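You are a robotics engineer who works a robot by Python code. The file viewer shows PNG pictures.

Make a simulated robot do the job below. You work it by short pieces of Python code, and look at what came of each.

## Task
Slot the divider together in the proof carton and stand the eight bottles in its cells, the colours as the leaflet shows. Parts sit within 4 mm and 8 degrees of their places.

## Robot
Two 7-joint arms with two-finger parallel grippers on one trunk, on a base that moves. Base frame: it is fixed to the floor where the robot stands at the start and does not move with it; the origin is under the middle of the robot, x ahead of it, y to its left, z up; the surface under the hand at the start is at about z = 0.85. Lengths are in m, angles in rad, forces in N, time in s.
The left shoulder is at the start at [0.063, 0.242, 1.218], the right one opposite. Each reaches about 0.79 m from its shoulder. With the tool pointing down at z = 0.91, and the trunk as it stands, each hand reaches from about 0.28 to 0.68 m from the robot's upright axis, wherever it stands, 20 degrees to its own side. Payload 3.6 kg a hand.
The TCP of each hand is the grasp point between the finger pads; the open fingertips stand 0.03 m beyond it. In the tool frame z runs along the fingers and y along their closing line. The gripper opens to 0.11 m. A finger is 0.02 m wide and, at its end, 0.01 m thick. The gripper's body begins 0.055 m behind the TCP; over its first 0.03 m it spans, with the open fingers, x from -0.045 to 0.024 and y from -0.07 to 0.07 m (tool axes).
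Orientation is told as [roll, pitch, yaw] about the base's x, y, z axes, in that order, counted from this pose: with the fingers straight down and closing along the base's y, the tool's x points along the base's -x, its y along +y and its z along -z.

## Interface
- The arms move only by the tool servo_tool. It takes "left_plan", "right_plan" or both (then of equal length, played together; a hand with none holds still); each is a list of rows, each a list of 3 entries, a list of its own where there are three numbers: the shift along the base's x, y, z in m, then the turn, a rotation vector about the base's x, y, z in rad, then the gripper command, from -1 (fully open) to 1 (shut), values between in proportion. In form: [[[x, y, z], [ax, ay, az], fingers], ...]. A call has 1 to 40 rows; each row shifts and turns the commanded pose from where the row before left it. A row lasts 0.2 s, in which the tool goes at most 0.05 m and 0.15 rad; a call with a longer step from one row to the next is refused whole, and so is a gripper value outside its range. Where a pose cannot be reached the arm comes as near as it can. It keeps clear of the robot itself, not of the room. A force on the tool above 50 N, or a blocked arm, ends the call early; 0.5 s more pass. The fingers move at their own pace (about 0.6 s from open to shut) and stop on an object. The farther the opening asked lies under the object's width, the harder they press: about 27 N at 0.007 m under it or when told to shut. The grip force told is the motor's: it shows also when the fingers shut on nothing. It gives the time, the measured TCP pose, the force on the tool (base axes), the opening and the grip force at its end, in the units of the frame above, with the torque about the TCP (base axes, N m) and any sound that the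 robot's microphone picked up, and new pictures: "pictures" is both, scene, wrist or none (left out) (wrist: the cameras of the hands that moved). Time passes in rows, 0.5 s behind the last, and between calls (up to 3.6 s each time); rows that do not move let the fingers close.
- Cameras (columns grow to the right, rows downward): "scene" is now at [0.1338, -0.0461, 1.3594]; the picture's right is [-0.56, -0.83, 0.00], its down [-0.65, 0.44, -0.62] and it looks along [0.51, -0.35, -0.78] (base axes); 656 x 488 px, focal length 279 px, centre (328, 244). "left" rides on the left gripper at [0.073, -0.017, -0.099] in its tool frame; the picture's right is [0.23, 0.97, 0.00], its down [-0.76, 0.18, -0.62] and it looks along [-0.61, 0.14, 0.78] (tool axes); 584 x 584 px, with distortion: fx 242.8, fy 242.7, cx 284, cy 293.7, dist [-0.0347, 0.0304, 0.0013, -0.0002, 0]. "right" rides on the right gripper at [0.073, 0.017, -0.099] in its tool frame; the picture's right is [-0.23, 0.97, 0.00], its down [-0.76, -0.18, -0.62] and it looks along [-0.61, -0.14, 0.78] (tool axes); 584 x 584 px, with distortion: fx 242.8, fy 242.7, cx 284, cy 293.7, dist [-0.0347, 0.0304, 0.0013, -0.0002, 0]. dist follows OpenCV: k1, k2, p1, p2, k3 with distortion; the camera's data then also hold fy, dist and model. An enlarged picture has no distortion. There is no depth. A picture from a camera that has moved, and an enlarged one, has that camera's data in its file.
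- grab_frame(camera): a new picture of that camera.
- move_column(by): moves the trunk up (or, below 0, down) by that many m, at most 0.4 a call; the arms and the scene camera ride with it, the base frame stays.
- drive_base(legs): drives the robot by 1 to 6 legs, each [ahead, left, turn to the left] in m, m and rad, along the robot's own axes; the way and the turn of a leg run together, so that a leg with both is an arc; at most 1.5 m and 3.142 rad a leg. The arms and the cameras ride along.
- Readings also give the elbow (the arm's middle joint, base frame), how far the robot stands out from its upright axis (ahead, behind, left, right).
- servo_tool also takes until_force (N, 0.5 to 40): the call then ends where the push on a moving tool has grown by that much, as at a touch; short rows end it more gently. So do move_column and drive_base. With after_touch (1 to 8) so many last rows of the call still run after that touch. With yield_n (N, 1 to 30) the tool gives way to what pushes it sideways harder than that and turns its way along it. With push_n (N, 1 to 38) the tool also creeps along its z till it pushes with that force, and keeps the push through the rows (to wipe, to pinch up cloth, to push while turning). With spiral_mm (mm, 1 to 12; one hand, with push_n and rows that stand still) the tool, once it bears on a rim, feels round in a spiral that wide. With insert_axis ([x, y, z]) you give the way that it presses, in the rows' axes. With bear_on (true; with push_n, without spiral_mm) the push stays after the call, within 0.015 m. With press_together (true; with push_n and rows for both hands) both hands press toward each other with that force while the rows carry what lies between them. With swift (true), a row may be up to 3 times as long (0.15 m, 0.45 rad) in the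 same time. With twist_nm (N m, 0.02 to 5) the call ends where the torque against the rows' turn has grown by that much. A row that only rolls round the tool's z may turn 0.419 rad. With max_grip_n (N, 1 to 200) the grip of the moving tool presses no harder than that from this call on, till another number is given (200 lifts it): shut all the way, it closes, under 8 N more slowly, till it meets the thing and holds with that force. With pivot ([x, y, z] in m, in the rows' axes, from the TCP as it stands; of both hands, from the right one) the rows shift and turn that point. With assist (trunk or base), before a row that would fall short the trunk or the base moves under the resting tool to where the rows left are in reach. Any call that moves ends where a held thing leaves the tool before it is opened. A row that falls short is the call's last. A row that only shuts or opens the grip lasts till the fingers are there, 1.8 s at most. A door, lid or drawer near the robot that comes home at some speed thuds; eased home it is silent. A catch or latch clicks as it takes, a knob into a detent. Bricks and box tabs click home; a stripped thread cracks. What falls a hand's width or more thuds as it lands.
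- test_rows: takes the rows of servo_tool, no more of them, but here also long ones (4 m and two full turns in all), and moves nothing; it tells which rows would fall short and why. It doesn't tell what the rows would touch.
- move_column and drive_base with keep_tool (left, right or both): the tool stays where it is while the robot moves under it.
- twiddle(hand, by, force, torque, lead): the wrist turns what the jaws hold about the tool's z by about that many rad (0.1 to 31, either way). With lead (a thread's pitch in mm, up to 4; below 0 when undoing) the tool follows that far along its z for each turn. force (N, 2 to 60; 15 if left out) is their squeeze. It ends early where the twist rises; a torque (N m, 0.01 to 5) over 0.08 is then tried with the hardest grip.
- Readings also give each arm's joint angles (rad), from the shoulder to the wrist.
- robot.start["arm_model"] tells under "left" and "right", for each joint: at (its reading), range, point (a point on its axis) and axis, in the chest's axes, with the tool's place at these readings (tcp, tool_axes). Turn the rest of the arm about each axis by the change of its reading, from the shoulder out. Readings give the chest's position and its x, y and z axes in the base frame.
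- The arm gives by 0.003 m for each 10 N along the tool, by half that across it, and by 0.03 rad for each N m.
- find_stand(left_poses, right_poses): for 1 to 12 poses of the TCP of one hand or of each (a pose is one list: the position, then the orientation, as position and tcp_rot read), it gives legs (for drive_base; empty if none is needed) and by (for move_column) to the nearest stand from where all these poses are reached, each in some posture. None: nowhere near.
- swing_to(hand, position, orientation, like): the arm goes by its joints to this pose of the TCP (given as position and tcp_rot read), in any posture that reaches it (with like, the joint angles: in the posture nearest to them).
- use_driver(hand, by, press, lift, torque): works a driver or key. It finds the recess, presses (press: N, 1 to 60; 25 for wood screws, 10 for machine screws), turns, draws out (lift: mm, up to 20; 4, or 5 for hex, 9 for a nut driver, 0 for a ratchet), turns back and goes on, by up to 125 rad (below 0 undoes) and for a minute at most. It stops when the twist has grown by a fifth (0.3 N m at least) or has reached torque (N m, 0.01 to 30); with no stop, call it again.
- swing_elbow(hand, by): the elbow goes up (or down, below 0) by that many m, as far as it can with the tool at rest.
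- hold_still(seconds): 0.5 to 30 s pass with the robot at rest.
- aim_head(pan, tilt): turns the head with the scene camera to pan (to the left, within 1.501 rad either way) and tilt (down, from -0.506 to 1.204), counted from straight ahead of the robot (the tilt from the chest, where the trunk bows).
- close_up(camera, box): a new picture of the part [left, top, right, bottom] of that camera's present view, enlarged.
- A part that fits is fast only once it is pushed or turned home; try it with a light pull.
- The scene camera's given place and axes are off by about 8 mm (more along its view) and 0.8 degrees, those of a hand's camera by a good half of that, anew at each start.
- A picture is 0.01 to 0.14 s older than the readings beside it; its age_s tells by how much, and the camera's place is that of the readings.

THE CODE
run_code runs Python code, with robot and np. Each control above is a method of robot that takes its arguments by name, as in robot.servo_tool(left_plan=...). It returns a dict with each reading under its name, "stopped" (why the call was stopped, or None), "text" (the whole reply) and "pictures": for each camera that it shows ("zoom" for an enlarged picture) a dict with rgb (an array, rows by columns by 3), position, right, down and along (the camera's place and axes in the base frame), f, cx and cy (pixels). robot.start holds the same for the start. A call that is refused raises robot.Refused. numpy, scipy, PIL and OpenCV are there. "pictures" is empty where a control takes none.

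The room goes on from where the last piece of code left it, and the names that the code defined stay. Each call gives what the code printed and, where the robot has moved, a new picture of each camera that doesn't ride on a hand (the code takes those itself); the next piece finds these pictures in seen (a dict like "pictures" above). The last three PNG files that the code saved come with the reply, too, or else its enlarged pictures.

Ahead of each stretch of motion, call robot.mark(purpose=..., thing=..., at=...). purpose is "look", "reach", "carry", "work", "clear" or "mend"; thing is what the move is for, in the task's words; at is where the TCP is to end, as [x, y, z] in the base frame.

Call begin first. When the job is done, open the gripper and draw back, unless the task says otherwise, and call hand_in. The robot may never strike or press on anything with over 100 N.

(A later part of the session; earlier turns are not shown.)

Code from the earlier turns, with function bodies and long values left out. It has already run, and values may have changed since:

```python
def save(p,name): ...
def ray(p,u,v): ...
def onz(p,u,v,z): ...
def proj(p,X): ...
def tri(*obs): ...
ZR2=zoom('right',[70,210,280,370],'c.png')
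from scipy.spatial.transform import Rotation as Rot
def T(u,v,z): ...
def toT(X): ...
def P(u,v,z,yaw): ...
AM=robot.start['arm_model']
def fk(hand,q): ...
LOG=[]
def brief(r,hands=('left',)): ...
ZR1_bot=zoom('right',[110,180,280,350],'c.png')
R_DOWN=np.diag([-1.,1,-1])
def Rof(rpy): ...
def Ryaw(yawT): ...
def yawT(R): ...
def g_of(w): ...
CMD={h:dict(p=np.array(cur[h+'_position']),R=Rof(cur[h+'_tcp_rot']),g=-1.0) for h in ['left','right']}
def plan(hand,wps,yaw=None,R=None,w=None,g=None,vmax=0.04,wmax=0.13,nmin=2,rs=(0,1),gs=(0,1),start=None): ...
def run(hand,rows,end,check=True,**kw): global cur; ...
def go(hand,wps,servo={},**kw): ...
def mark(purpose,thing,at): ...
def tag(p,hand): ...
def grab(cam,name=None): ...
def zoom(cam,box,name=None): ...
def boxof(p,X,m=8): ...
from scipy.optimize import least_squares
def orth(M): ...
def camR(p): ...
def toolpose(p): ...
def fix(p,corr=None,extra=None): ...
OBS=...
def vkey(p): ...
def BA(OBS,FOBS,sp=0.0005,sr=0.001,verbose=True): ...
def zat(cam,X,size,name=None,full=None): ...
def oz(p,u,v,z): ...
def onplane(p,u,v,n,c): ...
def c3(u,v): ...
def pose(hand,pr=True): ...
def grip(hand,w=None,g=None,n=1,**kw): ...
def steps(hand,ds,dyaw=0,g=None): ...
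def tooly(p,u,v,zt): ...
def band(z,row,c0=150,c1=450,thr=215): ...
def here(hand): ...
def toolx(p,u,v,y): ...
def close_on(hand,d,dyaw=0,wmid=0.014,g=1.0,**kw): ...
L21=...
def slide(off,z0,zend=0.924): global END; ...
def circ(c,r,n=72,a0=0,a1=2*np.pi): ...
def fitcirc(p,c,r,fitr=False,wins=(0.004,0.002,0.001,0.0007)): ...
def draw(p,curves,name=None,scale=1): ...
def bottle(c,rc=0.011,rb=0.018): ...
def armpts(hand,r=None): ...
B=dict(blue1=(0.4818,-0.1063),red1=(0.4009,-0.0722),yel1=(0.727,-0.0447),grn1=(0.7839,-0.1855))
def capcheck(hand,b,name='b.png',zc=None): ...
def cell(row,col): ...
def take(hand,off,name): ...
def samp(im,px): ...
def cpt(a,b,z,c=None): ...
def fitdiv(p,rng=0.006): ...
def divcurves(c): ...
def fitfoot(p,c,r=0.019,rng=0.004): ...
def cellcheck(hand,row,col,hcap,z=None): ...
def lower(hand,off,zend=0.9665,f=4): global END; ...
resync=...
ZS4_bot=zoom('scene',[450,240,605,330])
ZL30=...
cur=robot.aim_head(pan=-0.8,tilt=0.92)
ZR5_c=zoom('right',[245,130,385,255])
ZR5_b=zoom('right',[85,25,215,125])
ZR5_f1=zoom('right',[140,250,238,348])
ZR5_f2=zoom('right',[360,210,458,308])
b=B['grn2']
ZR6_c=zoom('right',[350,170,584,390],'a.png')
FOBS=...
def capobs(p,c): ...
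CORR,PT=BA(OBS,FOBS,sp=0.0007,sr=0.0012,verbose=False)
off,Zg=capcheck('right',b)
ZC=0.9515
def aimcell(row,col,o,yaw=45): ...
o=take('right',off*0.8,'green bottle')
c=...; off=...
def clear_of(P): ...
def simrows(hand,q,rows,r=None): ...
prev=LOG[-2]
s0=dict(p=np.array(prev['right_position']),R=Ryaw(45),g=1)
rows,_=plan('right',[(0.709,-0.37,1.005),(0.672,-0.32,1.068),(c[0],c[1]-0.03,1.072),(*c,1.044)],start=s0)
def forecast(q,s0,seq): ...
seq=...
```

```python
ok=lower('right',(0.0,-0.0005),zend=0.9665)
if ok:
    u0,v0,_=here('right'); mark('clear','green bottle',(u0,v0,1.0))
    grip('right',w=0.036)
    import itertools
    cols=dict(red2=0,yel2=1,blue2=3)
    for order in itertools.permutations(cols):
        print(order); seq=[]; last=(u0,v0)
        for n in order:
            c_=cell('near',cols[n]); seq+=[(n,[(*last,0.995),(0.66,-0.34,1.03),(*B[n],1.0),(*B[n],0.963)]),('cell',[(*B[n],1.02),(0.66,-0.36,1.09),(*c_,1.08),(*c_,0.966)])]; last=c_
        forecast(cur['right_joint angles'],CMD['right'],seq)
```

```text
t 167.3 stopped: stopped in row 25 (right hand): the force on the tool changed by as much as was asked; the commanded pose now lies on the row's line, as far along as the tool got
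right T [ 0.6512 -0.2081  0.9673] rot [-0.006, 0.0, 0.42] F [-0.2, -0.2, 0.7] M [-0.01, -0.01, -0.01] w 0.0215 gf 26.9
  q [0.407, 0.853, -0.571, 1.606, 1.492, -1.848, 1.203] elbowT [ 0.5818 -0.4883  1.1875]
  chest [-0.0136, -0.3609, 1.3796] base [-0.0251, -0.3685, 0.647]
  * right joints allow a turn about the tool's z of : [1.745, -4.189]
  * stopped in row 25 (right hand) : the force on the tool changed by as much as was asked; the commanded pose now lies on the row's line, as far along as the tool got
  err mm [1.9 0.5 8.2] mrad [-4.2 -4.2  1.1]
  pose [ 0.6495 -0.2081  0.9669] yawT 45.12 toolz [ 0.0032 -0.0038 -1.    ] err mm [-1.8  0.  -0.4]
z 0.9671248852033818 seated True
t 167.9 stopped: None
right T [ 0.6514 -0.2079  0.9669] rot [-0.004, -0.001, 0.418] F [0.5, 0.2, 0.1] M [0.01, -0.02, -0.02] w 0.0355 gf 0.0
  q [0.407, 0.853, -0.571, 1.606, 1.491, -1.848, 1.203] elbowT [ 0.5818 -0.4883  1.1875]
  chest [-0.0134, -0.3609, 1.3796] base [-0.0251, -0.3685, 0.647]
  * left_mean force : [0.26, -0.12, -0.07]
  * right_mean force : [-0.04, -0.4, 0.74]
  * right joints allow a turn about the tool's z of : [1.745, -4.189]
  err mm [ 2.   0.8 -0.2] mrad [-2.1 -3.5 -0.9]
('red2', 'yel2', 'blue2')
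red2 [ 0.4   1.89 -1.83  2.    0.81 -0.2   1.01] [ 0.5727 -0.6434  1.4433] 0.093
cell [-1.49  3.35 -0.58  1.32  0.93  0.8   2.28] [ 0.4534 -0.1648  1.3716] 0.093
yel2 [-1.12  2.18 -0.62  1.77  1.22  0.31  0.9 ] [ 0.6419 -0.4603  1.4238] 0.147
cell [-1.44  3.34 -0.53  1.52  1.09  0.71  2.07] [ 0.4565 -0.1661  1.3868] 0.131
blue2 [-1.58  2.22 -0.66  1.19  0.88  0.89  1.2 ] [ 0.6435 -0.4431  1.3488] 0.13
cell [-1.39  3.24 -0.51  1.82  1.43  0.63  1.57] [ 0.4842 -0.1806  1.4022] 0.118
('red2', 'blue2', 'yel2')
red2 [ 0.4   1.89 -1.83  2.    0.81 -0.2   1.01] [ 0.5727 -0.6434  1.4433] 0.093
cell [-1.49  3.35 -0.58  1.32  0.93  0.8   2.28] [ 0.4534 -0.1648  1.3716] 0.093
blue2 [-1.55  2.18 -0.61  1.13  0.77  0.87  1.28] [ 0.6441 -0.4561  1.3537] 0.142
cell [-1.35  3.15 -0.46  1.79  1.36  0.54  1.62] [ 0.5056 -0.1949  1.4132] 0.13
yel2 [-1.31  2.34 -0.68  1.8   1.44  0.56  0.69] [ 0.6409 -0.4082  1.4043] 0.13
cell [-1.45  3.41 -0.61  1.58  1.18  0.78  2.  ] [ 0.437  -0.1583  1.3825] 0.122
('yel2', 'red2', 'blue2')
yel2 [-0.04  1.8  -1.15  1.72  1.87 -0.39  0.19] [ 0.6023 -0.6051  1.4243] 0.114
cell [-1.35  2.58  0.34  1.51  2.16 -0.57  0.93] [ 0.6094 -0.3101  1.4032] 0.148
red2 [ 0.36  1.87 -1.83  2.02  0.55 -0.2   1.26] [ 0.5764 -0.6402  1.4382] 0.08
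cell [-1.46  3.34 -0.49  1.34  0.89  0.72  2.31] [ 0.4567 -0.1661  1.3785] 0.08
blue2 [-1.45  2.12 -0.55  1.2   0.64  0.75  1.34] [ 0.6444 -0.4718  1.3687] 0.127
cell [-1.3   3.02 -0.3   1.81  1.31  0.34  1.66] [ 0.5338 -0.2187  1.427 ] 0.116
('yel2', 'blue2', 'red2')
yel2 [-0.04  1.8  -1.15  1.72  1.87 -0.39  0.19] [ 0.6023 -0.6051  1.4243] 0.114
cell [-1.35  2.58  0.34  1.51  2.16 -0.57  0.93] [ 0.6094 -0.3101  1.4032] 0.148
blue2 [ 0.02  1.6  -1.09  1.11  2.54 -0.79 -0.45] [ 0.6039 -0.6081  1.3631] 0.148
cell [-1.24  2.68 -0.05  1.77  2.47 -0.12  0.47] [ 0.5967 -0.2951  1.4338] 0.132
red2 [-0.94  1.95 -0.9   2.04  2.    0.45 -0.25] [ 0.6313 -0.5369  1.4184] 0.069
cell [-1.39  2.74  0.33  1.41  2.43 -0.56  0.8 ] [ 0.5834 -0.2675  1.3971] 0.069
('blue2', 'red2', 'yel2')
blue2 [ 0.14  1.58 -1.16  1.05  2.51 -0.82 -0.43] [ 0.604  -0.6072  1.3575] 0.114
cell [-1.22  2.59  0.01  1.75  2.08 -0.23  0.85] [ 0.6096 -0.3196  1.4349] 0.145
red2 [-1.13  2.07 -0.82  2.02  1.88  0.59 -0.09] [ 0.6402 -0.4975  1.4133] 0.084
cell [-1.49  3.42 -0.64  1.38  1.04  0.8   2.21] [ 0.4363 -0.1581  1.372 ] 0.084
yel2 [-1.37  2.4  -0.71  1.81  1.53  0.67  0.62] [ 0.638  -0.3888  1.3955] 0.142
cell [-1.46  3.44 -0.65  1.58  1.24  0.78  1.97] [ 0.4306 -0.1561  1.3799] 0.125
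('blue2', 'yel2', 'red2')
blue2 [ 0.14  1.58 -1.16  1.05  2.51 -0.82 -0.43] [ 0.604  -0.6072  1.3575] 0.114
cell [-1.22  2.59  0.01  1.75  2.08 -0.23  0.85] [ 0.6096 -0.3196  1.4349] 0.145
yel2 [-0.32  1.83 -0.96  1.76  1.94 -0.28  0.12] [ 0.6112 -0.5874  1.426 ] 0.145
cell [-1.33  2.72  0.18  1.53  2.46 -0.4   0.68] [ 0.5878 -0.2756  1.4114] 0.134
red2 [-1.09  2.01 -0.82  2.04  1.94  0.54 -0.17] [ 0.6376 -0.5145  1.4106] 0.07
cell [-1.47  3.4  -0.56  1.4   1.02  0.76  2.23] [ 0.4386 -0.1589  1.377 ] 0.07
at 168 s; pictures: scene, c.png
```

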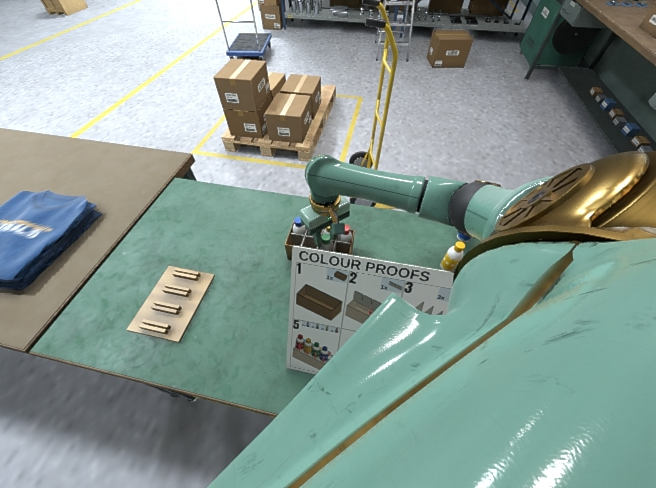

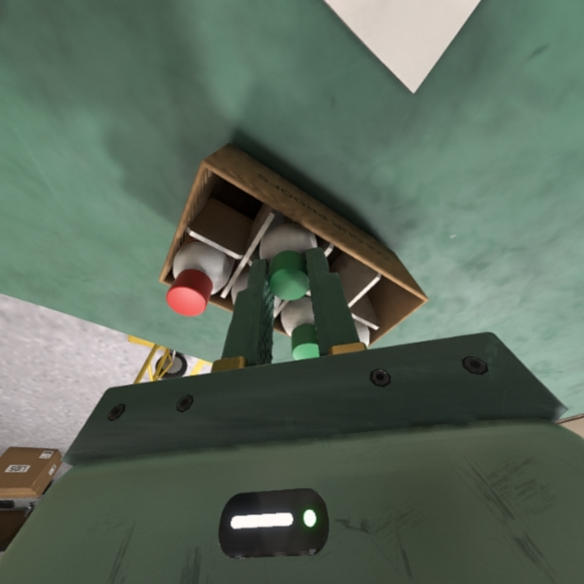

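```python
def coarse(hand,wps):
    pts=np.array([CMD[hand]['p']]+[T(*w) for w in wps]); return [[[float(x) for x in d],[0,0,0],0] for d in np.diff(pts,axis=0)]
for order in itertools.permutations(cols):
    wps=[]; last=(u0,v0)
    for n in order:
        c_=cell('near',cols[n]); wps+=[(*last,1.0),(0.66,-0.34,1.03),(*B[n],1.0),(*B[n],0.963),(*B[n],1.01),(0.66,-0.36,1.09),(*c_,1.08),(*c_,0.966)]; last=c_
    print(order,robot.test_rows(right_plan=coarse('right',wps))['text'])
```

```text
('red2', 'yel2', 'blue2') every row is in reach
('red2', 'blue2', 'yel2') every row is in reach
('yel2', 'red2', 'blue2') every row is in reach
('yel2', 'blue2', 'red2') every row is in reach
('blue2', 'red2', 'yel2') every row is in reach
('blue2', 'yel2', 'red2') every row is in reach
at 168 s; pictures: scene
```

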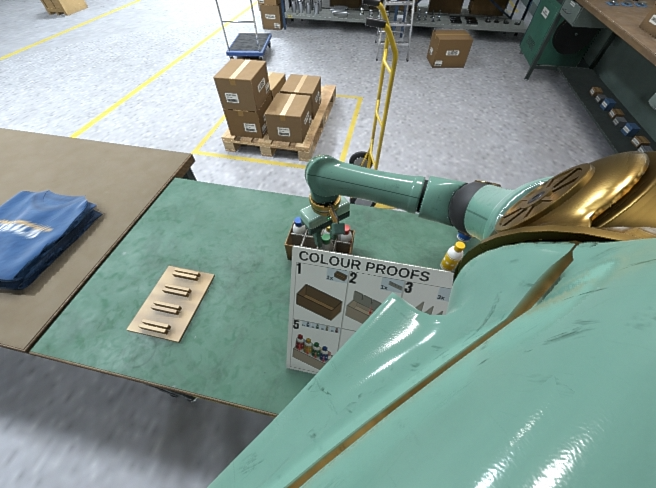

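```python
b=B['yel2']; mark('reach','yellow bottle',(*b,0.963))
go('right',[(u0,v0,0.995),(0.66,-0.27,1.022),(0.693,-0.50,1.022),(*b,0.999)],w=0.044,gs=(0.2,0.3),vmax=0.033)
off,Zg=capcheck('right',b); print(clear_of(armpts('right')[0]))
```

```text
t 171.1 stopped: None
right T [ 0.6982 -0.5508  0.9977] rot [0.001, 0.001, 0.419] F [0.1, -0.1, -0.2] M [-0.01, -0.05, 0.01] w 0.0436 gf 0.0
  q [-0.021, 1.897, -1.175, 1.782, 2.046, -0.407, 0.065] elbowT [ 0.5982 -0.6031  1.455 ]
  chest [-0.0134, -0.3611, 1.3796] base [-0.0251, -0.3685, 0.647]
  * right joints allow a turn about the tool's z of : [3.665, -3.142]
  err mm [-0.3 -1.2 -1.3] mrad [-0.   1.4  0.1]
  pose [ 0.6992 -0.5481  0.9988] yawT 45.02 toolz [-0.0011 -0.0008 -1.    ] err mm [ 0.7  1.5 -0.2]
cap [ 0.7013 -0.5487  0.9515] 0.0112 0.0001 offset from TCP mm [  2.0107  -0.5857 -47.2951]
0.20204083429198014
at 171 s; pictures: scene, a.png, b.png
```

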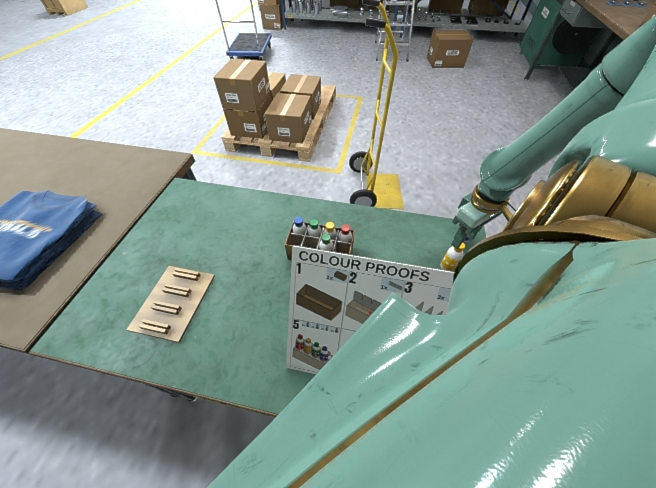

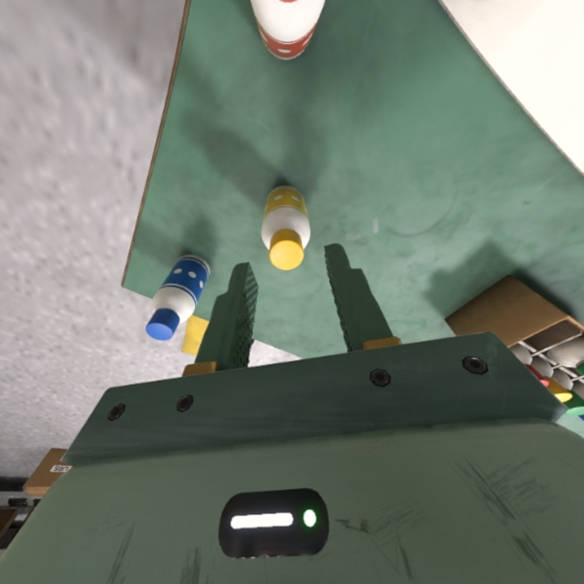

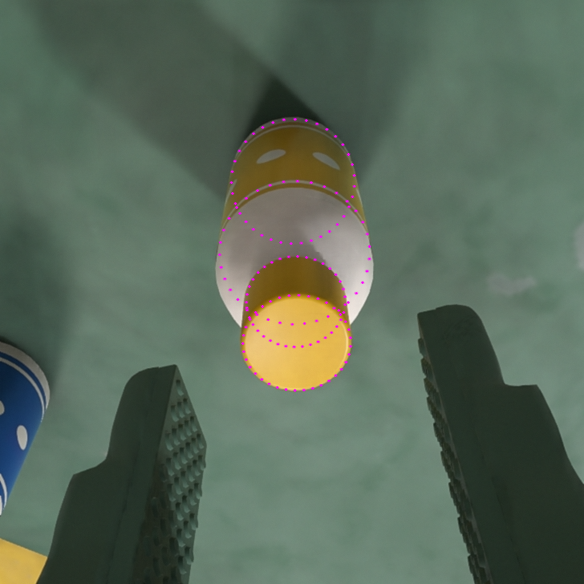

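```python
o=take('right',off*0.8,'yellow bottle')
if o is not None:
    c=aimcell('near',1,o); u0,v0,_=here('right')
    mark('carry','yellow bottle',(*c,0.966))
    rows,end=plan('right',[(u0,v0+0.003,0.99),(0.68,-0.44,1.06),(0.655,-0.27,1.092),(c[0],c[1]-0.016,1.088),(*c,1.066),(*c,1.044)],vmax=0.032)
    fc=simrows('right',cur['right_joint angles'],rows); print(fc)
    if fc[2]>0.095:
        run('right',rows,end)
        off=cellcheck('right','near',1,-o[2])
        forecast(cur['right_joint angles'],CMD['right'],[('down',[(*c,0.964)])])
```

```text
t 172.6 stopped: None
right T [ 0.6999 -0.5493  0.9611] rot [0.001, 0.004, 0.422] F [-0.5, -0.2, -0.8] M [-0.02, 0.0, -0.01] w 0.033 gf 0.0
  q [-0.059, 1.78, -1.136, 1.688, 1.965, -0.408, 0.113] elbowT [ 0.604  -0.6075  1.4179]
  chest [-0.0133, -0.3611, 1.3796] base [-0.0251, -0.3685, 0.647]
  * right joints allow a turn about the tool's z of : [3.665, -3.142]
  err mm [ 0.2  0.6 -1.9] mrad [-2.1  3.5  3.1]
  pose [ 0.7009 -0.5491  0.9608] yawT 45.08 toolz [-0.0022 -0.0033 -1.    ] err mm [ 1.2  0.8 -2.2]
cap [ 0.7003 -0.5501  0.9515] 0.0108 4e-05 offset from TCP mm [-0.5592 -1.0707 -9.3306]
t 173.1 stopped: None
right T [ 0.6999 -0.5492  0.9612] rot [0.001, 0.004, 0.422] F [0.0, -0.7, 0.3] M [-0.01, 0.01, -0.01] w 0.0222 gf 27.1
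  q [-0.059, 1.782, -1.136, 1.689, 1.967, -0.41, 0.112] elbowT [ 0.604  -0.6075  1.4179]
  chest [-0.0133, -0.3611, 1.3795] base [-0.0251, -0.3685, 0.647]
  * left_mean force : [0.22, -0.47, -0.21]
  * right_mean force : [0.02, 0.01, -0.15]
  * right joints allow a turn about the tool's z of : [3.665, -3.142]
  err mm [ 0.2  0.7 -1.8] mrad [-2.1  3.5  3.1]
(array([-1.1475,  2.4711,  0.3713,  1.6424,  2.1952, -0.7597,  0.976 ]), array([ 0.6178, -0.3469,  1.4505]), np.float64(0.1640572484846247))
t 177.7 stopped: None
right T [ 0.6497 -0.1641  1.0431] rot [0.001, 0.004, 0.422] F [0.1, -0.1, -1.1] M [-0.02, -0.01, 0.02] w 0.0222 gf 26.8
  q [-1.157, 2.438, 0.408, 1.632, 2.169, -0.805, 0.997] elbowT [ 0.6209 -0.356   1.4452]
  chest [-0.0115, -0.3622, 1.3824] base [-0.0251, -0.3685, 0.647]
  * right joints allow a turn about the tool's z of : [2.094, -4.014]
  err mm [ 1.   0.4 -0.9] mrad [-2.1  3.5  3.1]
  pose [ 0.6498 -0.1647  1.0436] yawT 45.0 toolz [-0.0022 -0.0028 -1.    ] err mm [ 1.1 -0.2 -0.4]
divider shift mm [ 0.9 -1.1] foot-TCP mm [-1.3867 -1.4651] 5e-05 move mm [ 0.35   -0.2722]
down [-1.41  2.5   0.46  1.46  2.12 -0.67  0.95] [ 0.6212 -0.3288  1.3903] 0.159
at 178 s; pictures: scene, a.png, c.png, b.png
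```

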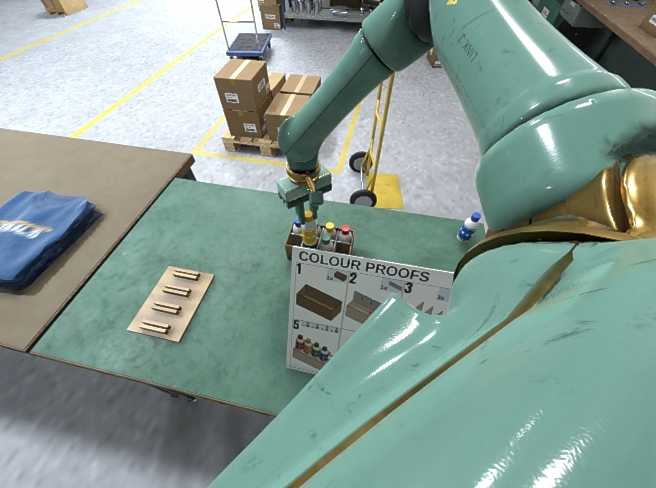

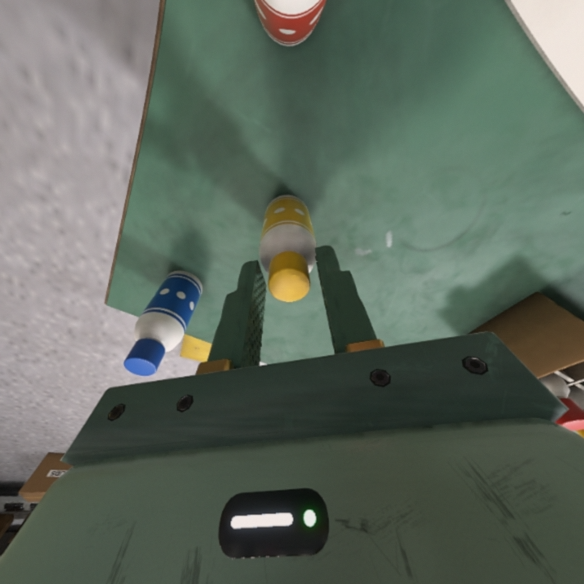

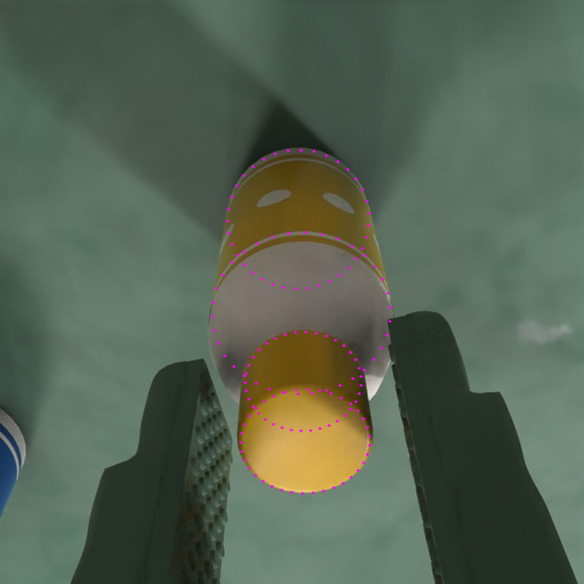

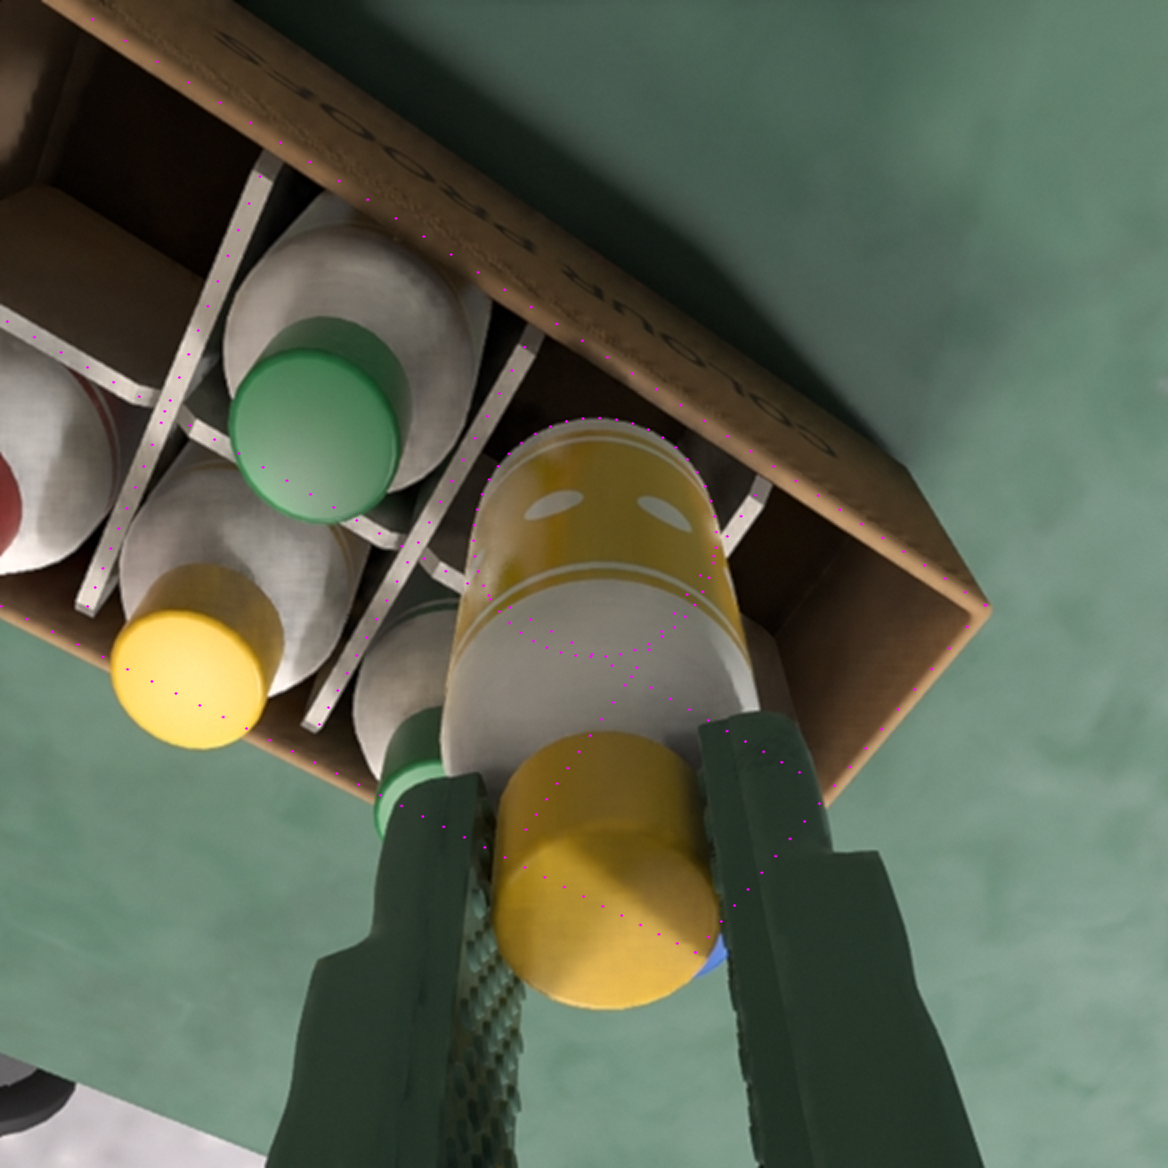

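```python
ok=lower('right',(0.0003,-0.0002),zend=0.9655)
if ok:
    u0,v0,_=here('right'); mark('clear','yellow bottle',(u0,v0,1.0))
    grip('right',w=0.035)
    b=B['blue2']; mark('reach','blue bottle',(*b,0.963))
    rows,end=plan('right',[(u0,v0,0.997),(0.67,-0.23,1.025),(0.80,-0.56,1.022),(*b,0.999)],w=0.044,gs=(0.2,0.3),vmax=0.035)
    fc=simrows('right',cur['right_joint angles'],rows); print(fc)
    if fc[2]>0.095:
        run('right',rows,end); off,Zg=capcheck('right',b)
```

```text
Traceback (most recent call last):
  File "code68", line 2, in <module>
    ok=lower('right',(0.0003,-0.0002),zend=0.9655)
  File "code53", line 8, in lower
    rows,END=steps(hand,ds); r=run(hand,rows,END,until_force=f)
                               ~~~^^^^^^^^^^^^^^^^^^^^^^^^^^^^^
  File "code11", line 30, in run
    if 'every row is in reach' not in t: raise RuntimeError(t)
                                         ^^^^^^^^^^^^^^^^^^^^^
RuntimeError: right hand would fall short: row 9, 10, 11, 12, 13, 14, 15, 16, 17, 18, 19, 21, 24, 27 (row 9: joint 1, 2 at its end (1 is at the shoulder); short by 0.004 m and 0.0 rad; another posture of the arm reaches the last pose; with assist the robot looks for a place from which the rows are in reach)
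at 178 s; pictures: scene
```

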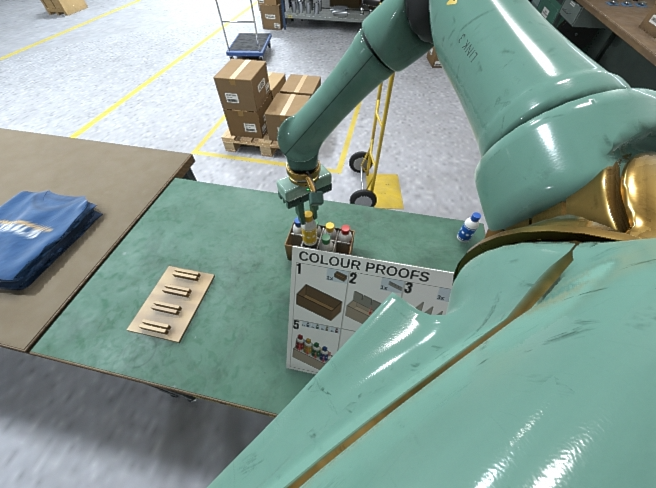

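```python
C=np.array(cur['chest axes']).T; c0=np.array(cur['chest position']); q=np.array(cur['right_joint angles']); nx=1.43
for i in range(400):
    pts,ax,R=fk('right',q); J=np.vstack([np.cross(ax,pts[7]-pts[:7]).T,ax.T]); n=np.linalg.svd(J)[2][-1]
    z=(C@pts[3]+c0)[2]
    if (C@fk('right',q+0.01*n)[0][3]+c0)[2]>z: n=-n
    q=q+0.01*n
    if z<nx:
        print(round(z,3),np.round(q,2)); nx-=0.03
        seq=[('  down',[(*c,0.964)])]; last=c
        for nme in ['blue2','red2']:
            c_=cell('near',cols[nme]); seq+=[('  '+nme,[(*last,0.995),(0.67,-0.30,1.03),(*B[nme],1.0),(*B[nme],0.963)]),('  cell',[(*B[nme],1.0),(0.67,-0.36,1.08),(*c_,1.07),(*c_,0.966)])]; last=c_
        forecast(q,CMD['right'],seq)
    if z<1.26: break
```

```text
1.429 [-1.23  2.34  0.57  1.63  2.06 -0.94  1.09]
  down [-1.47  2.41  0.61  1.46  2.   -0.79  1.03] [ 0.6294 -0.3496  1.3753] 0.159
  blue2 [-0.57  1.1   0.45  1.03  1.75 -1.45 -0.1 ] [ 0.5465 -0.6485  1.2589] 0.159
  cell [-1.5   2.08  0.69  1.75  1.65 -0.86  1.19] [ 0.647  -0.4491  1.3674] 0.144
  red2 [-1.3   0.6   0.74  2.    1.4  -1.26  0.25] [ 0.3735 -0.7546  1.303 ] 0.083
  cell [-1.73  2.39  1.09  1.39  1.85 -1.11  1.19] [ 0.6257 -0.3564  1.3223] 0.083
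1.4 [-1.37  2.23  0.82  1.63  1.96 -1.12  1.18]
  down [-1.58  2.32  0.83  1.46  1.88 -0.94  1.1 ] [ 0.6356 -0.3739  1.353 ] 0.16
  blue2 [-0.79  1.32  0.24  1.03  2.05 -1.14 -0.2 ] [ 0.5738 -0.6432  1.3122] 0.16
  cell [-1.66  1.99  0.95  1.76  1.61 -1.04  1.22] [ 0.6448 -0.4764  1.3483] 0.149
  red2 [-1.48  0.75  0.74  2.01  1.38 -1.04  0.3 ] [ 0.4117 -0.7556  1.3479] 0.088
  cell [-1.85  2.33  1.31  1.4   1.76 -1.26  1.24] [ 0.6268 -0.3749  1.3034] 0.088
1.37 [-1.54  2.16  1.09  1.63  1.9  -1.28  1.24]
  down [-1.73  2.25  1.08  1.46  1.8  -1.09  1.15] [ 0.6371 -0.3952  1.3282] 0.16
  blue2 [-1.48  1.56  0.46  1.03  2.51 -0.84 -0.43] [ 0.6052 -0.6089  1.3568] 0.16
  cell [-1.83  1.94  1.2   1.77  1.58 -1.16  1.24] [ 0.6409 -0.4934  1.3322] 0.152
  red2 [-1.69  0.89  0.76  2.01  1.33 -0.81  0.37] [ 0.4525 -0.744   1.3884] 0.092
  cell [-1.98  2.31  1.54  1.42  1.68 -1.41  1.27] [ 0.6241 -0.3894  1.2828] 0.092
1.339 [-1.75  2.12  1.38  1.63  1.85 -1.44  1.28]
  down [-1.91  2.21  1.37  1.46  1.72 -1.24  1.18] [ 0.634  -0.4132  1.3011] 0.16
  blue2 [-1.9   1.57  0.88  1.02  2.52 -0.84 -0.44] [ 0.6059 -0.6079  1.3571] 0.16
  cell [-2.06  1.93  1.49  1.76  1.56 -1.26  1.23] [ 0.6353 -0.5044  1.3122] 0.152
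  red2 [-1.99  1.05  0.84  2.01  1.23 -0.54  0.5 ] [ 0.5037 -0.7142  1.4233] 0.092
  cell [-2.15  2.32  1.82  1.41  1.62 -1.56  1.27] [ 0.6148 -0.3993  1.2541] 0.093
1.31 [-1.96  2.11  1.68  1.63  1.81 -1.59  1.32]
  down [-2.1   2.21  1.66  1.46  1.66 -1.4   1.2 ] [ 0.6266 -0.4272  1.273 ] 0.16
  blue2 [-2.22  1.57  1.2   1.02  2.52 -0.84 -0.44] [ 0.6059 -0.6077  1.3572] 0.16
  cell [-2.32  1.94  1.82  1.76  1.55 -1.37  1.22] [ 0.6271 -0.5155  1.2899] 0.153
  red2 [-2.28  1.15  0.99  2.01  1.08 -0.37  0.68] [ 0.5371 -0.6853  1.4407] 0.093
  cell [-2.35  2.38  2.15  1.41  1.53 -1.75  1.27] [ 0.5968 -0.4059  1.2183] 0.093
1.279 [-2.17  2.14  1.98  1.63  1.77 -1.75  1.35]
  down [-2.3   2.24  1.96  1.46  1.6  -1.55  1.21] [ 0.6144 -0.4375  1.2431] 0.16
  blue2 [-2.52  1.57  1.51  1.02  2.52 -0.84 -0.44] [ 0.606  -0.6077  1.3576] 0.16
  cell [-2.62  1.99  2.21  1.76  1.52 -1.52  1.22] [ 0.6129 -0.5266  1.2591] 0.153
  red2 [-2.49  1.2   1.12  2.02  0.9  -0.27  0.87] [ 0.555  -0.6661  1.4481] 0.093
  cell [-4.62  0.62  3.79  1.4   2.04 -0.82  1.07] [ 0.6166 -0.3186  1.376 ] 0.093
at 178 s; pictures: none, as the robot has not moved
```

```python
def fake(dz):
    zc=cur['chest position'][2]+dz; bw=0.0557-0.652*(zc-1.319); x,y,h=cur['robot x, y, heading']
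    Rm=Rot.from_euler('z',h)*Rot.from_euler('y',bw)
    return {'chest axes':Rm.as_matrix().T,'chest position':np.array([x,y,zc])+(0.37*bw+0.006)*np.array([np.cos(h),np.sin(h),0])}
def ik(hand,q0,X,yaw,r):
    C=np.array(r['chest axes']).T; c0=np.array(r['chest position']); Rt=Ryaw(yaw).as_matrix()@R_DOWN; lim=np.array(AM[hand]['range'])
    def f(q):
        pts,ax,R=fk(hand,q); m=np.minimum(q-lim[:,0],lim[:,1]-q)
        return np.r_[1000*(C@pts[7]+c0-T(*X)),300*Rot.from_matrix(orth(C@R@Rt.T)).as_rotvec(),np.exp(-m/0.1),0.02*(q-q0)]
    q=least_squares(f,q0).x; P_=toT(fk(hand,q)[0]@C.T+c0); return np.round(q,2),P_[3],round(clear_of(P_),3),round(np.minimum(q-lim[:,0],lim[:,1]-q).min(),2)
print(cur['chest position'],fake(0)['chest position'],cur['chest axes'],fake(0)['chest axes'])
for dz in (-0.09,-0.12,-0.15):
    print(dz)
    for col in (1,3,0):
        for z in (0.96,1.09): print('  ',col,z,ik('right',np.array(cur['right_joint angles']),(*cell('near',col),z),45,fake(dz)))
```

```text
[-0.0115, -0.3622, 1.3824] [-0.0161 -0.3617  1.3824] [[0.7991, 0.6005, -0.0294], [-0.6008, 0.7994, 0.0001], [0.0236, 0.0176, 0.9996]] [[ 0.7978  0.6027 -0.0144]
 [-0.6028  0.7979  0.    ]
 [ 0.0115  0.0087  0.9999]]
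-0.09
   1 0.96 (array([-1.04,  2.41,  0.33,  1.74,  2.11, -0.76,  1.04]), array([ 0.6312, -0.3495,  1.3727]), np.float64(0.158), np.float64(0.11))
   1 1.09 (array([-0.77,  2.19,  0.55,  1.85,  2.25, -1.3 ,  1.2 ]), array([ 0.6346, -0.4278,  1.4014]), np.float64(0.193), np.float64(0.37))
   3 0.96 (array([-0.85,  2.19,  0.13,  1.95,  1.85, -0.74,  1.11]), array([ 0.6419, -0.4294,  1.3797]), np.float64(0.157), np.float64(0.3))
   3 1.09 (array([-0.35,  2.04,  0.11,  2.07,  2.16, -1.27,  1.14]), array([ 0.6216, -0.5106,  1.4099]), np.float64(0.192), np.float64(0.45))
   0 0.96 (array([-1.12,  2.51,  0.42,  1.59,  2.23, -0.82,  1.  ]), array([ 0.6225, -0.3171,  1.3617]), np.float64(0.168), np.float64(0.03))
   0 1.09 (array([-0.89,  2.31,  0.65,  1.7 ,  2.31, -1.3 ,  1.19]), array([ 0.6308, -0.3844,  1.3996]), np.float64(0.201), np.float64(0.25))
-0.12
   1 0.96 (array([-0.94,  2.33,  0.38,  1.81,  2.08, -0.89,  1.12]), array([ 0.6395, -0.3728,  1.3517]), np.float64(0.158), np.float64(0.21))
   1 1.09 (array([-0.7 ,  2.14,  0.61,  1.87,  2.3 , -1.44,  1.26]), array([ 0.638 , -0.4397,  1.3719]), np.float64(0.192), np.float64(0.42))
   3 0.96 (array([-0.7 ,  2.07,  0.16,  2.02,  1.87, -0.94,  1.15]), array([ 0.6441, -0.4642,  1.3483]), np.float64(0.157), np.float64(0.45))
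   3 1.09 (array([-0.19,  2.05,  0.06,  2.09,  2.25, -1.35,  1.15]), array([ 0.6159, -0.5185,  1.3914]), np.float64(0.192), np.float64(0.42))
   0 0.96 (array([-1.03,  2.43,  0.48,  1.67,  2.19, -0.93,  1.09]), array([ 0.6325, -0.3363,  1.3433]), np.float64(0.168), np.float64(0.12))
   0 1.09 (array([-0.83,  2.26,  0.72,  1.74,  2.34, -1.43,  1.25]), array([ 0.636 , -0.3955,  1.3723]), np.float64(0.193), np.float64(0.31))
-0.15
   1 0.96 (array([-0.84,  2.24,  0.44,  1.87,  2.08, -1.04,  1.18]), array([ 0.6457, -0.3946,  1.3267]), np.float64(0.158), np.float64(0.31))
   1 1.09 (array([-0.63,  2.1 ,  0.66,  1.89,  2.36, -1.57,  1.32]), array([ 0.6403, -0.4477,  1.3434]), np.float64(0.163), np.float64(0.46))
   3 0.96 (array([-0.51,  2.02,  0.1 ,  2.08,  1.93, -1.06,  1.17]), array([ 0.6415, -0.4829,  1.3262]), np.float64(0.157), np.float64(0.43))
   3 1.09 (array([-0.05,  2.05,  0.04,  2.11,  2.34, -1.45,  1.16]), array([ 0.6109, -0.5263,  1.3688]), np.float64(0.173), np.float64(0.41))
   0 0.96 (array([-0.95,  2.35,  0.54,  1.74,  2.17, -1.05,  1.16]), array([ 0.6406, -0.3544,  1.3215]), np.float64(0.159), np.float64(0.2))
   0 1.09 (array([-0.78,  2.22,  0.79,  1.76,  2.39, -1.56,  1.32]), array([ 0.6404, -0.4036,  1.3438]), np.float64(0.163), np.float64(0.35))
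at 178 s; pictures: none, as the robot has not moved
```

```python
cur=robot.move_column(by=-0.11,keep_tool='right'); brief(cur,('right','left'))
resync('left'); resync('right'); CMD['right']['R']=Ryaw(45)
off=cellcheck('right','near',1,-o[2])
forecast(cur['right_joint angles'],CMD['right'],[('down',[(*c,0.964)])])
```

```text
t 180.1 stopped: None
right T [ 0.6508 -0.1629  1.0442] rot [0.001, 0.004, 0.422] F [0.0, 0.2, -1.0] M [-0.02, 0.01, 0.03] w 0.0222 gf 27.3
  q [-0.742, 2.358, 0.344, 1.826, 2.297, -1.038, 1.058] elbowT [ 0.6253 -0.3959  1.4072]
left T [0.0331 0.1367 1.1507] rot [0.007, 0.003, -0.407] F [0.4, 0.1, -1.3] M [0.01, 0.0, 0.01] w 0.0375 gf 0.2
  q [1.632, 1.253, -1.304, 2.143, 2.492, -2.231, 0.644] elbowT [-0.2429  0.0763  1.2765]
  chest [0.0035, -0.3508, 1.2727] base [-0.0251, -0.3685, 0.647]
left [0.0327 0.1377 1.1509] -2.3443161635244207
right [ 0.6502 -0.1636  1.0443] 45.14326334397312
  pose [ 0.6497 -0.1644  1.0444] yawT 45.11 toolz [-0.0019 -0.0056 -1.    ] err mm [-0.6 -0.7  0.1]
divider shift mm [ 0.8 -1.2] foot-TCP mm [-1.3531 -1.716 ] 5e-05 move mm [ 0.3412 -0.4626]
down [-0.97  2.39  0.36  1.77  2.13 -0.84  1.06] [ 0.6336 -0.3624  1.3639] 0.158
at 180 s; pictures: scene, b.png
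```

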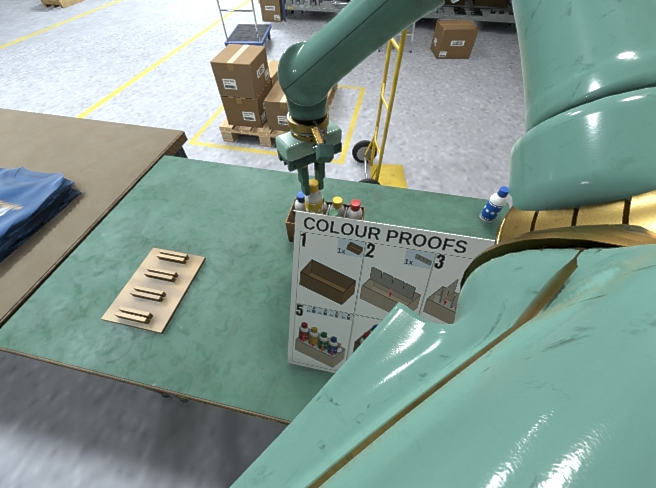

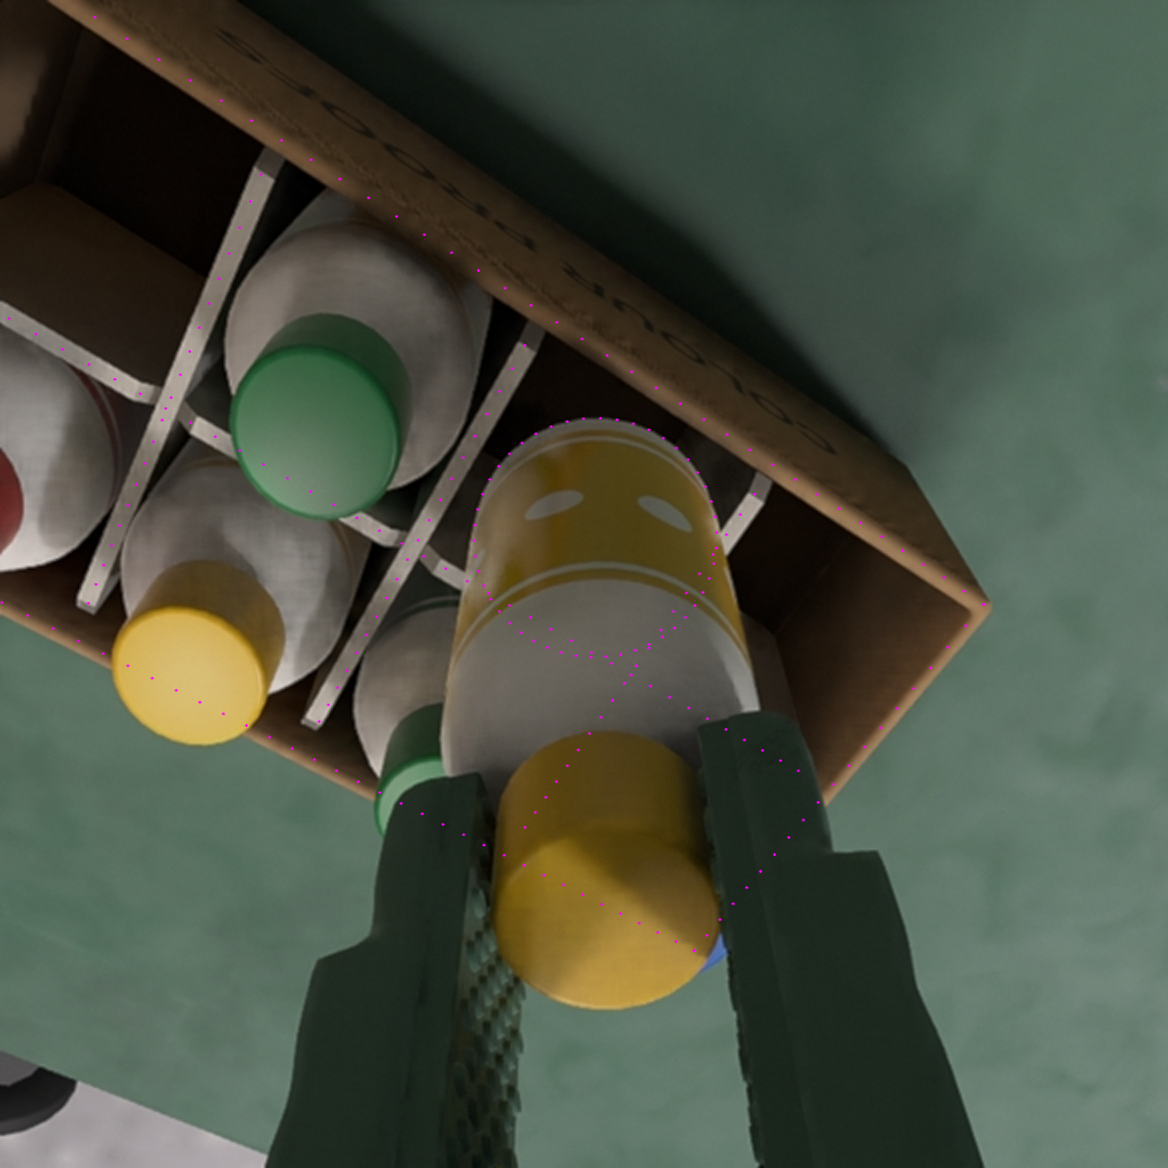

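```python
ok=lower('right',(0.0002,-0.0004),zend=0.9655)
if ok:
    u0,v0,_=here('right'); mark('clear','yellow bottle',(u0,v0,1.0))
    grip('right',w=0.035)
    for order in (['blue2','red2'],['red2','blue2']):
        seq=[]; last=(u0,v0)
        for nme in order:
            c_=cell('near',cols[nme]); bb=B[nme]
            seq+=[(nme,[(*last,0.997),(0.665,last[1]-0.07,1.025),(max(bb[0]-0.02,0.635),-0.56,1.02),(*bb,1.0),(*bb,0.963)]),('cell',[(*bb,0.985),(0.67,-0.40,1.08),(c_[0],c_[1]-0.02,1.08),(*c_,1.044),(*c_,0.966)])]; last=c_
        forecast(cur['right_joint angles'],CMD['right'],seq)
```

```text
t 185.3 stopped: stopped in row 24 (right hand): the force on the tool changed by as much as was asked; the commanded pose now lies on the row's line, as far along as the tool got
right T [ 0.6499 -0.1623  0.9643] rot [0.001, 0.004, 0.422] F [-0.5, -0.2, 1.5] M [-0.03, -0.01, 0.0] w 0.0223 gf 26.8
  q [-0.972, 2.395, 0.36, 1.758, 2.147, -0.843, 1.056] elbowT [ 0.6343 -0.3654  1.3663]
  chest [0.0033, -0.3508, 1.2726] base [-0.0251, -0.3685, 0.647]
  * right joints allow a turn about the tool's z of : [2.094, -4.189]
  * stopped in row 24 (right hand) : the force on the tool changed by as much as was asked; the commanded pose now lies on the row's line, as far along as the tool got
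  err mm [-0.5  1.8  6.2] mrad [-2.1  3.5  3.1]
  pose [ 0.6504 -0.1625  0.9651] yawT 45.04 toolz [-0.0008 -0.0047 -1.    ] err mm [ 0.5 -0.2  0.8]
z 0.9646803518280578 seated True
t 186.0 stopped: None
right T [ 0.6496 -0.1628  0.9642] rot [-0.001, 0.004, 0.422] F [-0.7, -0.5, -0.4] M [-0.02, 0.0, -0.03] w 0.0353 gf 0.1
  q [-0.97, 2.395, 0.358, 1.761, 2.145, -0.843, 1.058] elbowT [ 0.6343 -0.3654  1.3663]
  chest [0.0035, -0.3508, 1.2726] base [-0.0251, -0.3685, 0.647]
  * left_mean force : [-0.07, -0.23, -0.08]
  * right_mean force : [0.42, 0.5, 0.35]
  * right joints allow a turn about the tool's z of : [2.094, -4.189]
  err mm [-0.8  1.2 -0.5] mrad [-3.5  2.1  3.1]
blue2 [ 0.54  1.88 -1.42  1.32  2.51 -0.96 -0.34] [ 0.5886 -0.6231  1.3349] 0.16
cell [-0.75  2.46 -0.08  2.03  2.08 -0.46  0.89] [ 0.6163 -0.3745  1.4126] 0.145
red2 [ 0.31  2.23 -1.77  2.23  1.76 -0.1  -0.04] [ 0.545  -0.6158  1.4329] 0.081
cell [-0.98  2.75  0.17  1.69  2.63 -0.57  0.69] [ 0.5836 -0.2727  1.3872] 0.081
red2 [ 0.62  2.29 -1.86  2.21  1.7  -0.36  0.08] [ 0.5053 -0.6582  1.4251] 0.091
cell [-0.99  2.66  0.26  1.66  2.47 -0.67  0.84] [ 0.5995 -0.2923  1.3791] 0.091
blue2 [ 0.42  1.91 -1.39  1.39  2.6  -0.89 -0.41] [ 0.5907 -0.6164  1.3454] 0.155
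cell [-0.8   2.63 -0.15  2.06  2.41 -0.25  0.57] [ 0.5971 -0.3291  1.4205] 0.13
at 186 s; pictures: scene, c.png
```

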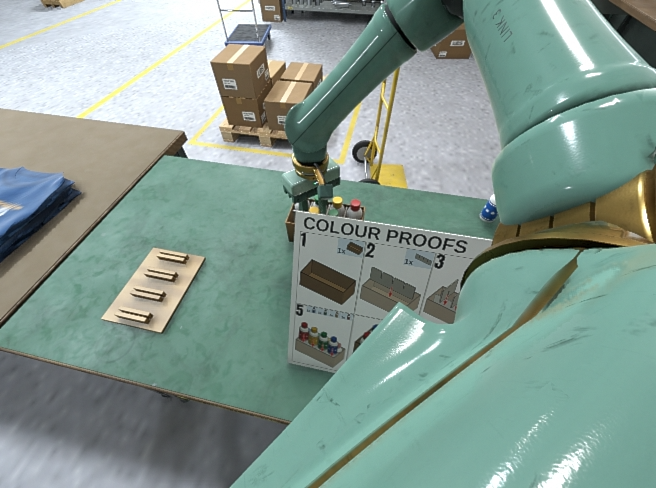

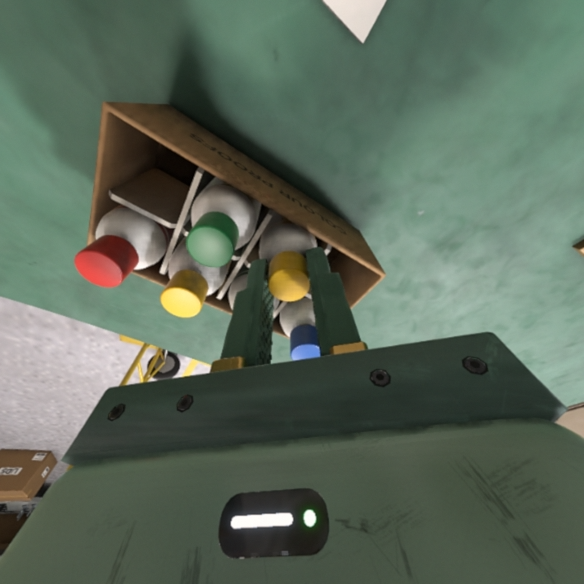

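```python
def boxpts(x,y,z,n=6): return np.array(np.meshgrid(np.linspace(*x,n),np.linspace(*y,n+3),np.linspace(*z,n))).reshape(3,-1).T
HP=np.vstack([boxpts((-.045,.024),(-.072,.072),(-.115,-.055)),boxpts((.06,.115),(-.005,.045),(-.135,-.08)),boxpts((-.04,.04),(-.04,.04),(-.2,-.11))])
from scipy.spatial import cKDTree
LF=cKDTree(np.array([np.array([0.491,-0.182,1.114])+a*np.array([0.004,-0.419,0])+b_*np.array([-0.15,0,-0.264]) for a in np.linspace(0,1,85) for b_ in np.linspace(0,1,60)]))
def handclear(rows,hand='right'):
    p=CMD[hand]['p'].copy(); R=CMD[hand]['R']; out=[]
    for d,w,_ in rows:
        p=p+d; R=Rot.from_rotvec(w)*R; out.append(LF.query(toT(p+HP@(R.as_matrix()@R_DOWN).T))[0].min())
    return np.round(out,3)
b=B['red2']; mark('reach','red bottle',(*b,0.963))
rows,end=plan('right',[(u0,v0,0.997),(0.66,-0.23,1.022),(0.655,-0.54,1.012),(0.63,-0.605,1.003),(*b,0.997)],w=0.044,gs=(0.2,0.3),vmax=0.033)
fc=simrows('right',cur['right_joint angles'],rows); hc=handclear(rows); print(fc,hc)
if fc[2]>0.085 and hc.min()>0.022:
    run('right',rows,end); off,Zg=capcheck('right',b); print(armpts('right')[0])
```

```text
(array([ 0.6064,  2.4034, -1.7954,  2.2482,  1.9102, -0.4393, -0.0805]), array([ 0.4803, -0.6554,  1.4511]), np.float64(0.09404897992661111)) [0.046 0.046 0.049 0.053 0.056 0.059 0.06  0.062 0.062 0.062 0.06  0.058
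 0.054 0.049 0.044 0.052 0.05  0.039 0.03 ]
t 190.2 stopped: None
right T [ 0.5923 -0.6165  0.998 ] rot [-0.002, -0.002, 0.419] F [1.2, -0.6, 0.6] M [0.03, 0.01, 0.0] w 0.0432 gf 0.1
  q [0.614, 2.409, -1.789, 2.234, 1.923, -0.45, -0.093] elbowT [ 0.4816 -0.656   1.4531]
  chest [0.0033, -0.351, 1.2726] base [-0.0251, -0.3685, 0.647]
  * right joints allow a turn about the tool's z of : [4.014, -3.142]
  err mm [-0.7 -0.6  1. ] mrad [ 0.  -2.8  0.1]
  pose [ 0.5898 -0.6174  0.9978] yawT 45.08 toolz [ 0.0013  0.0002 -1.    ] err mm [-3.2 -1.5  0.8]
cap [ 0.5916 -0.6162  0.9515] 0.0107 3e-05 offset from TCP mm [  1.8089   1.2453 -46.2885]
[[ 0.2861 -0.4021  1.2713]
 [ 0.3438 -0.4382  1.2713]
 [ 0.3781 -0.5014  1.3312]
 [ 0.4782 -0.6566  1.4514]
 [ 0.5285 -0.6576  1.3689]
 [ 0.5912 -0.6165  1.188 ]
 [ 0.5914 -0.6165  1.133 ]
 [ 0.5918 -0.6161  0.998 ]]
at 190 s; pictures: scene, a.png, b.png
```

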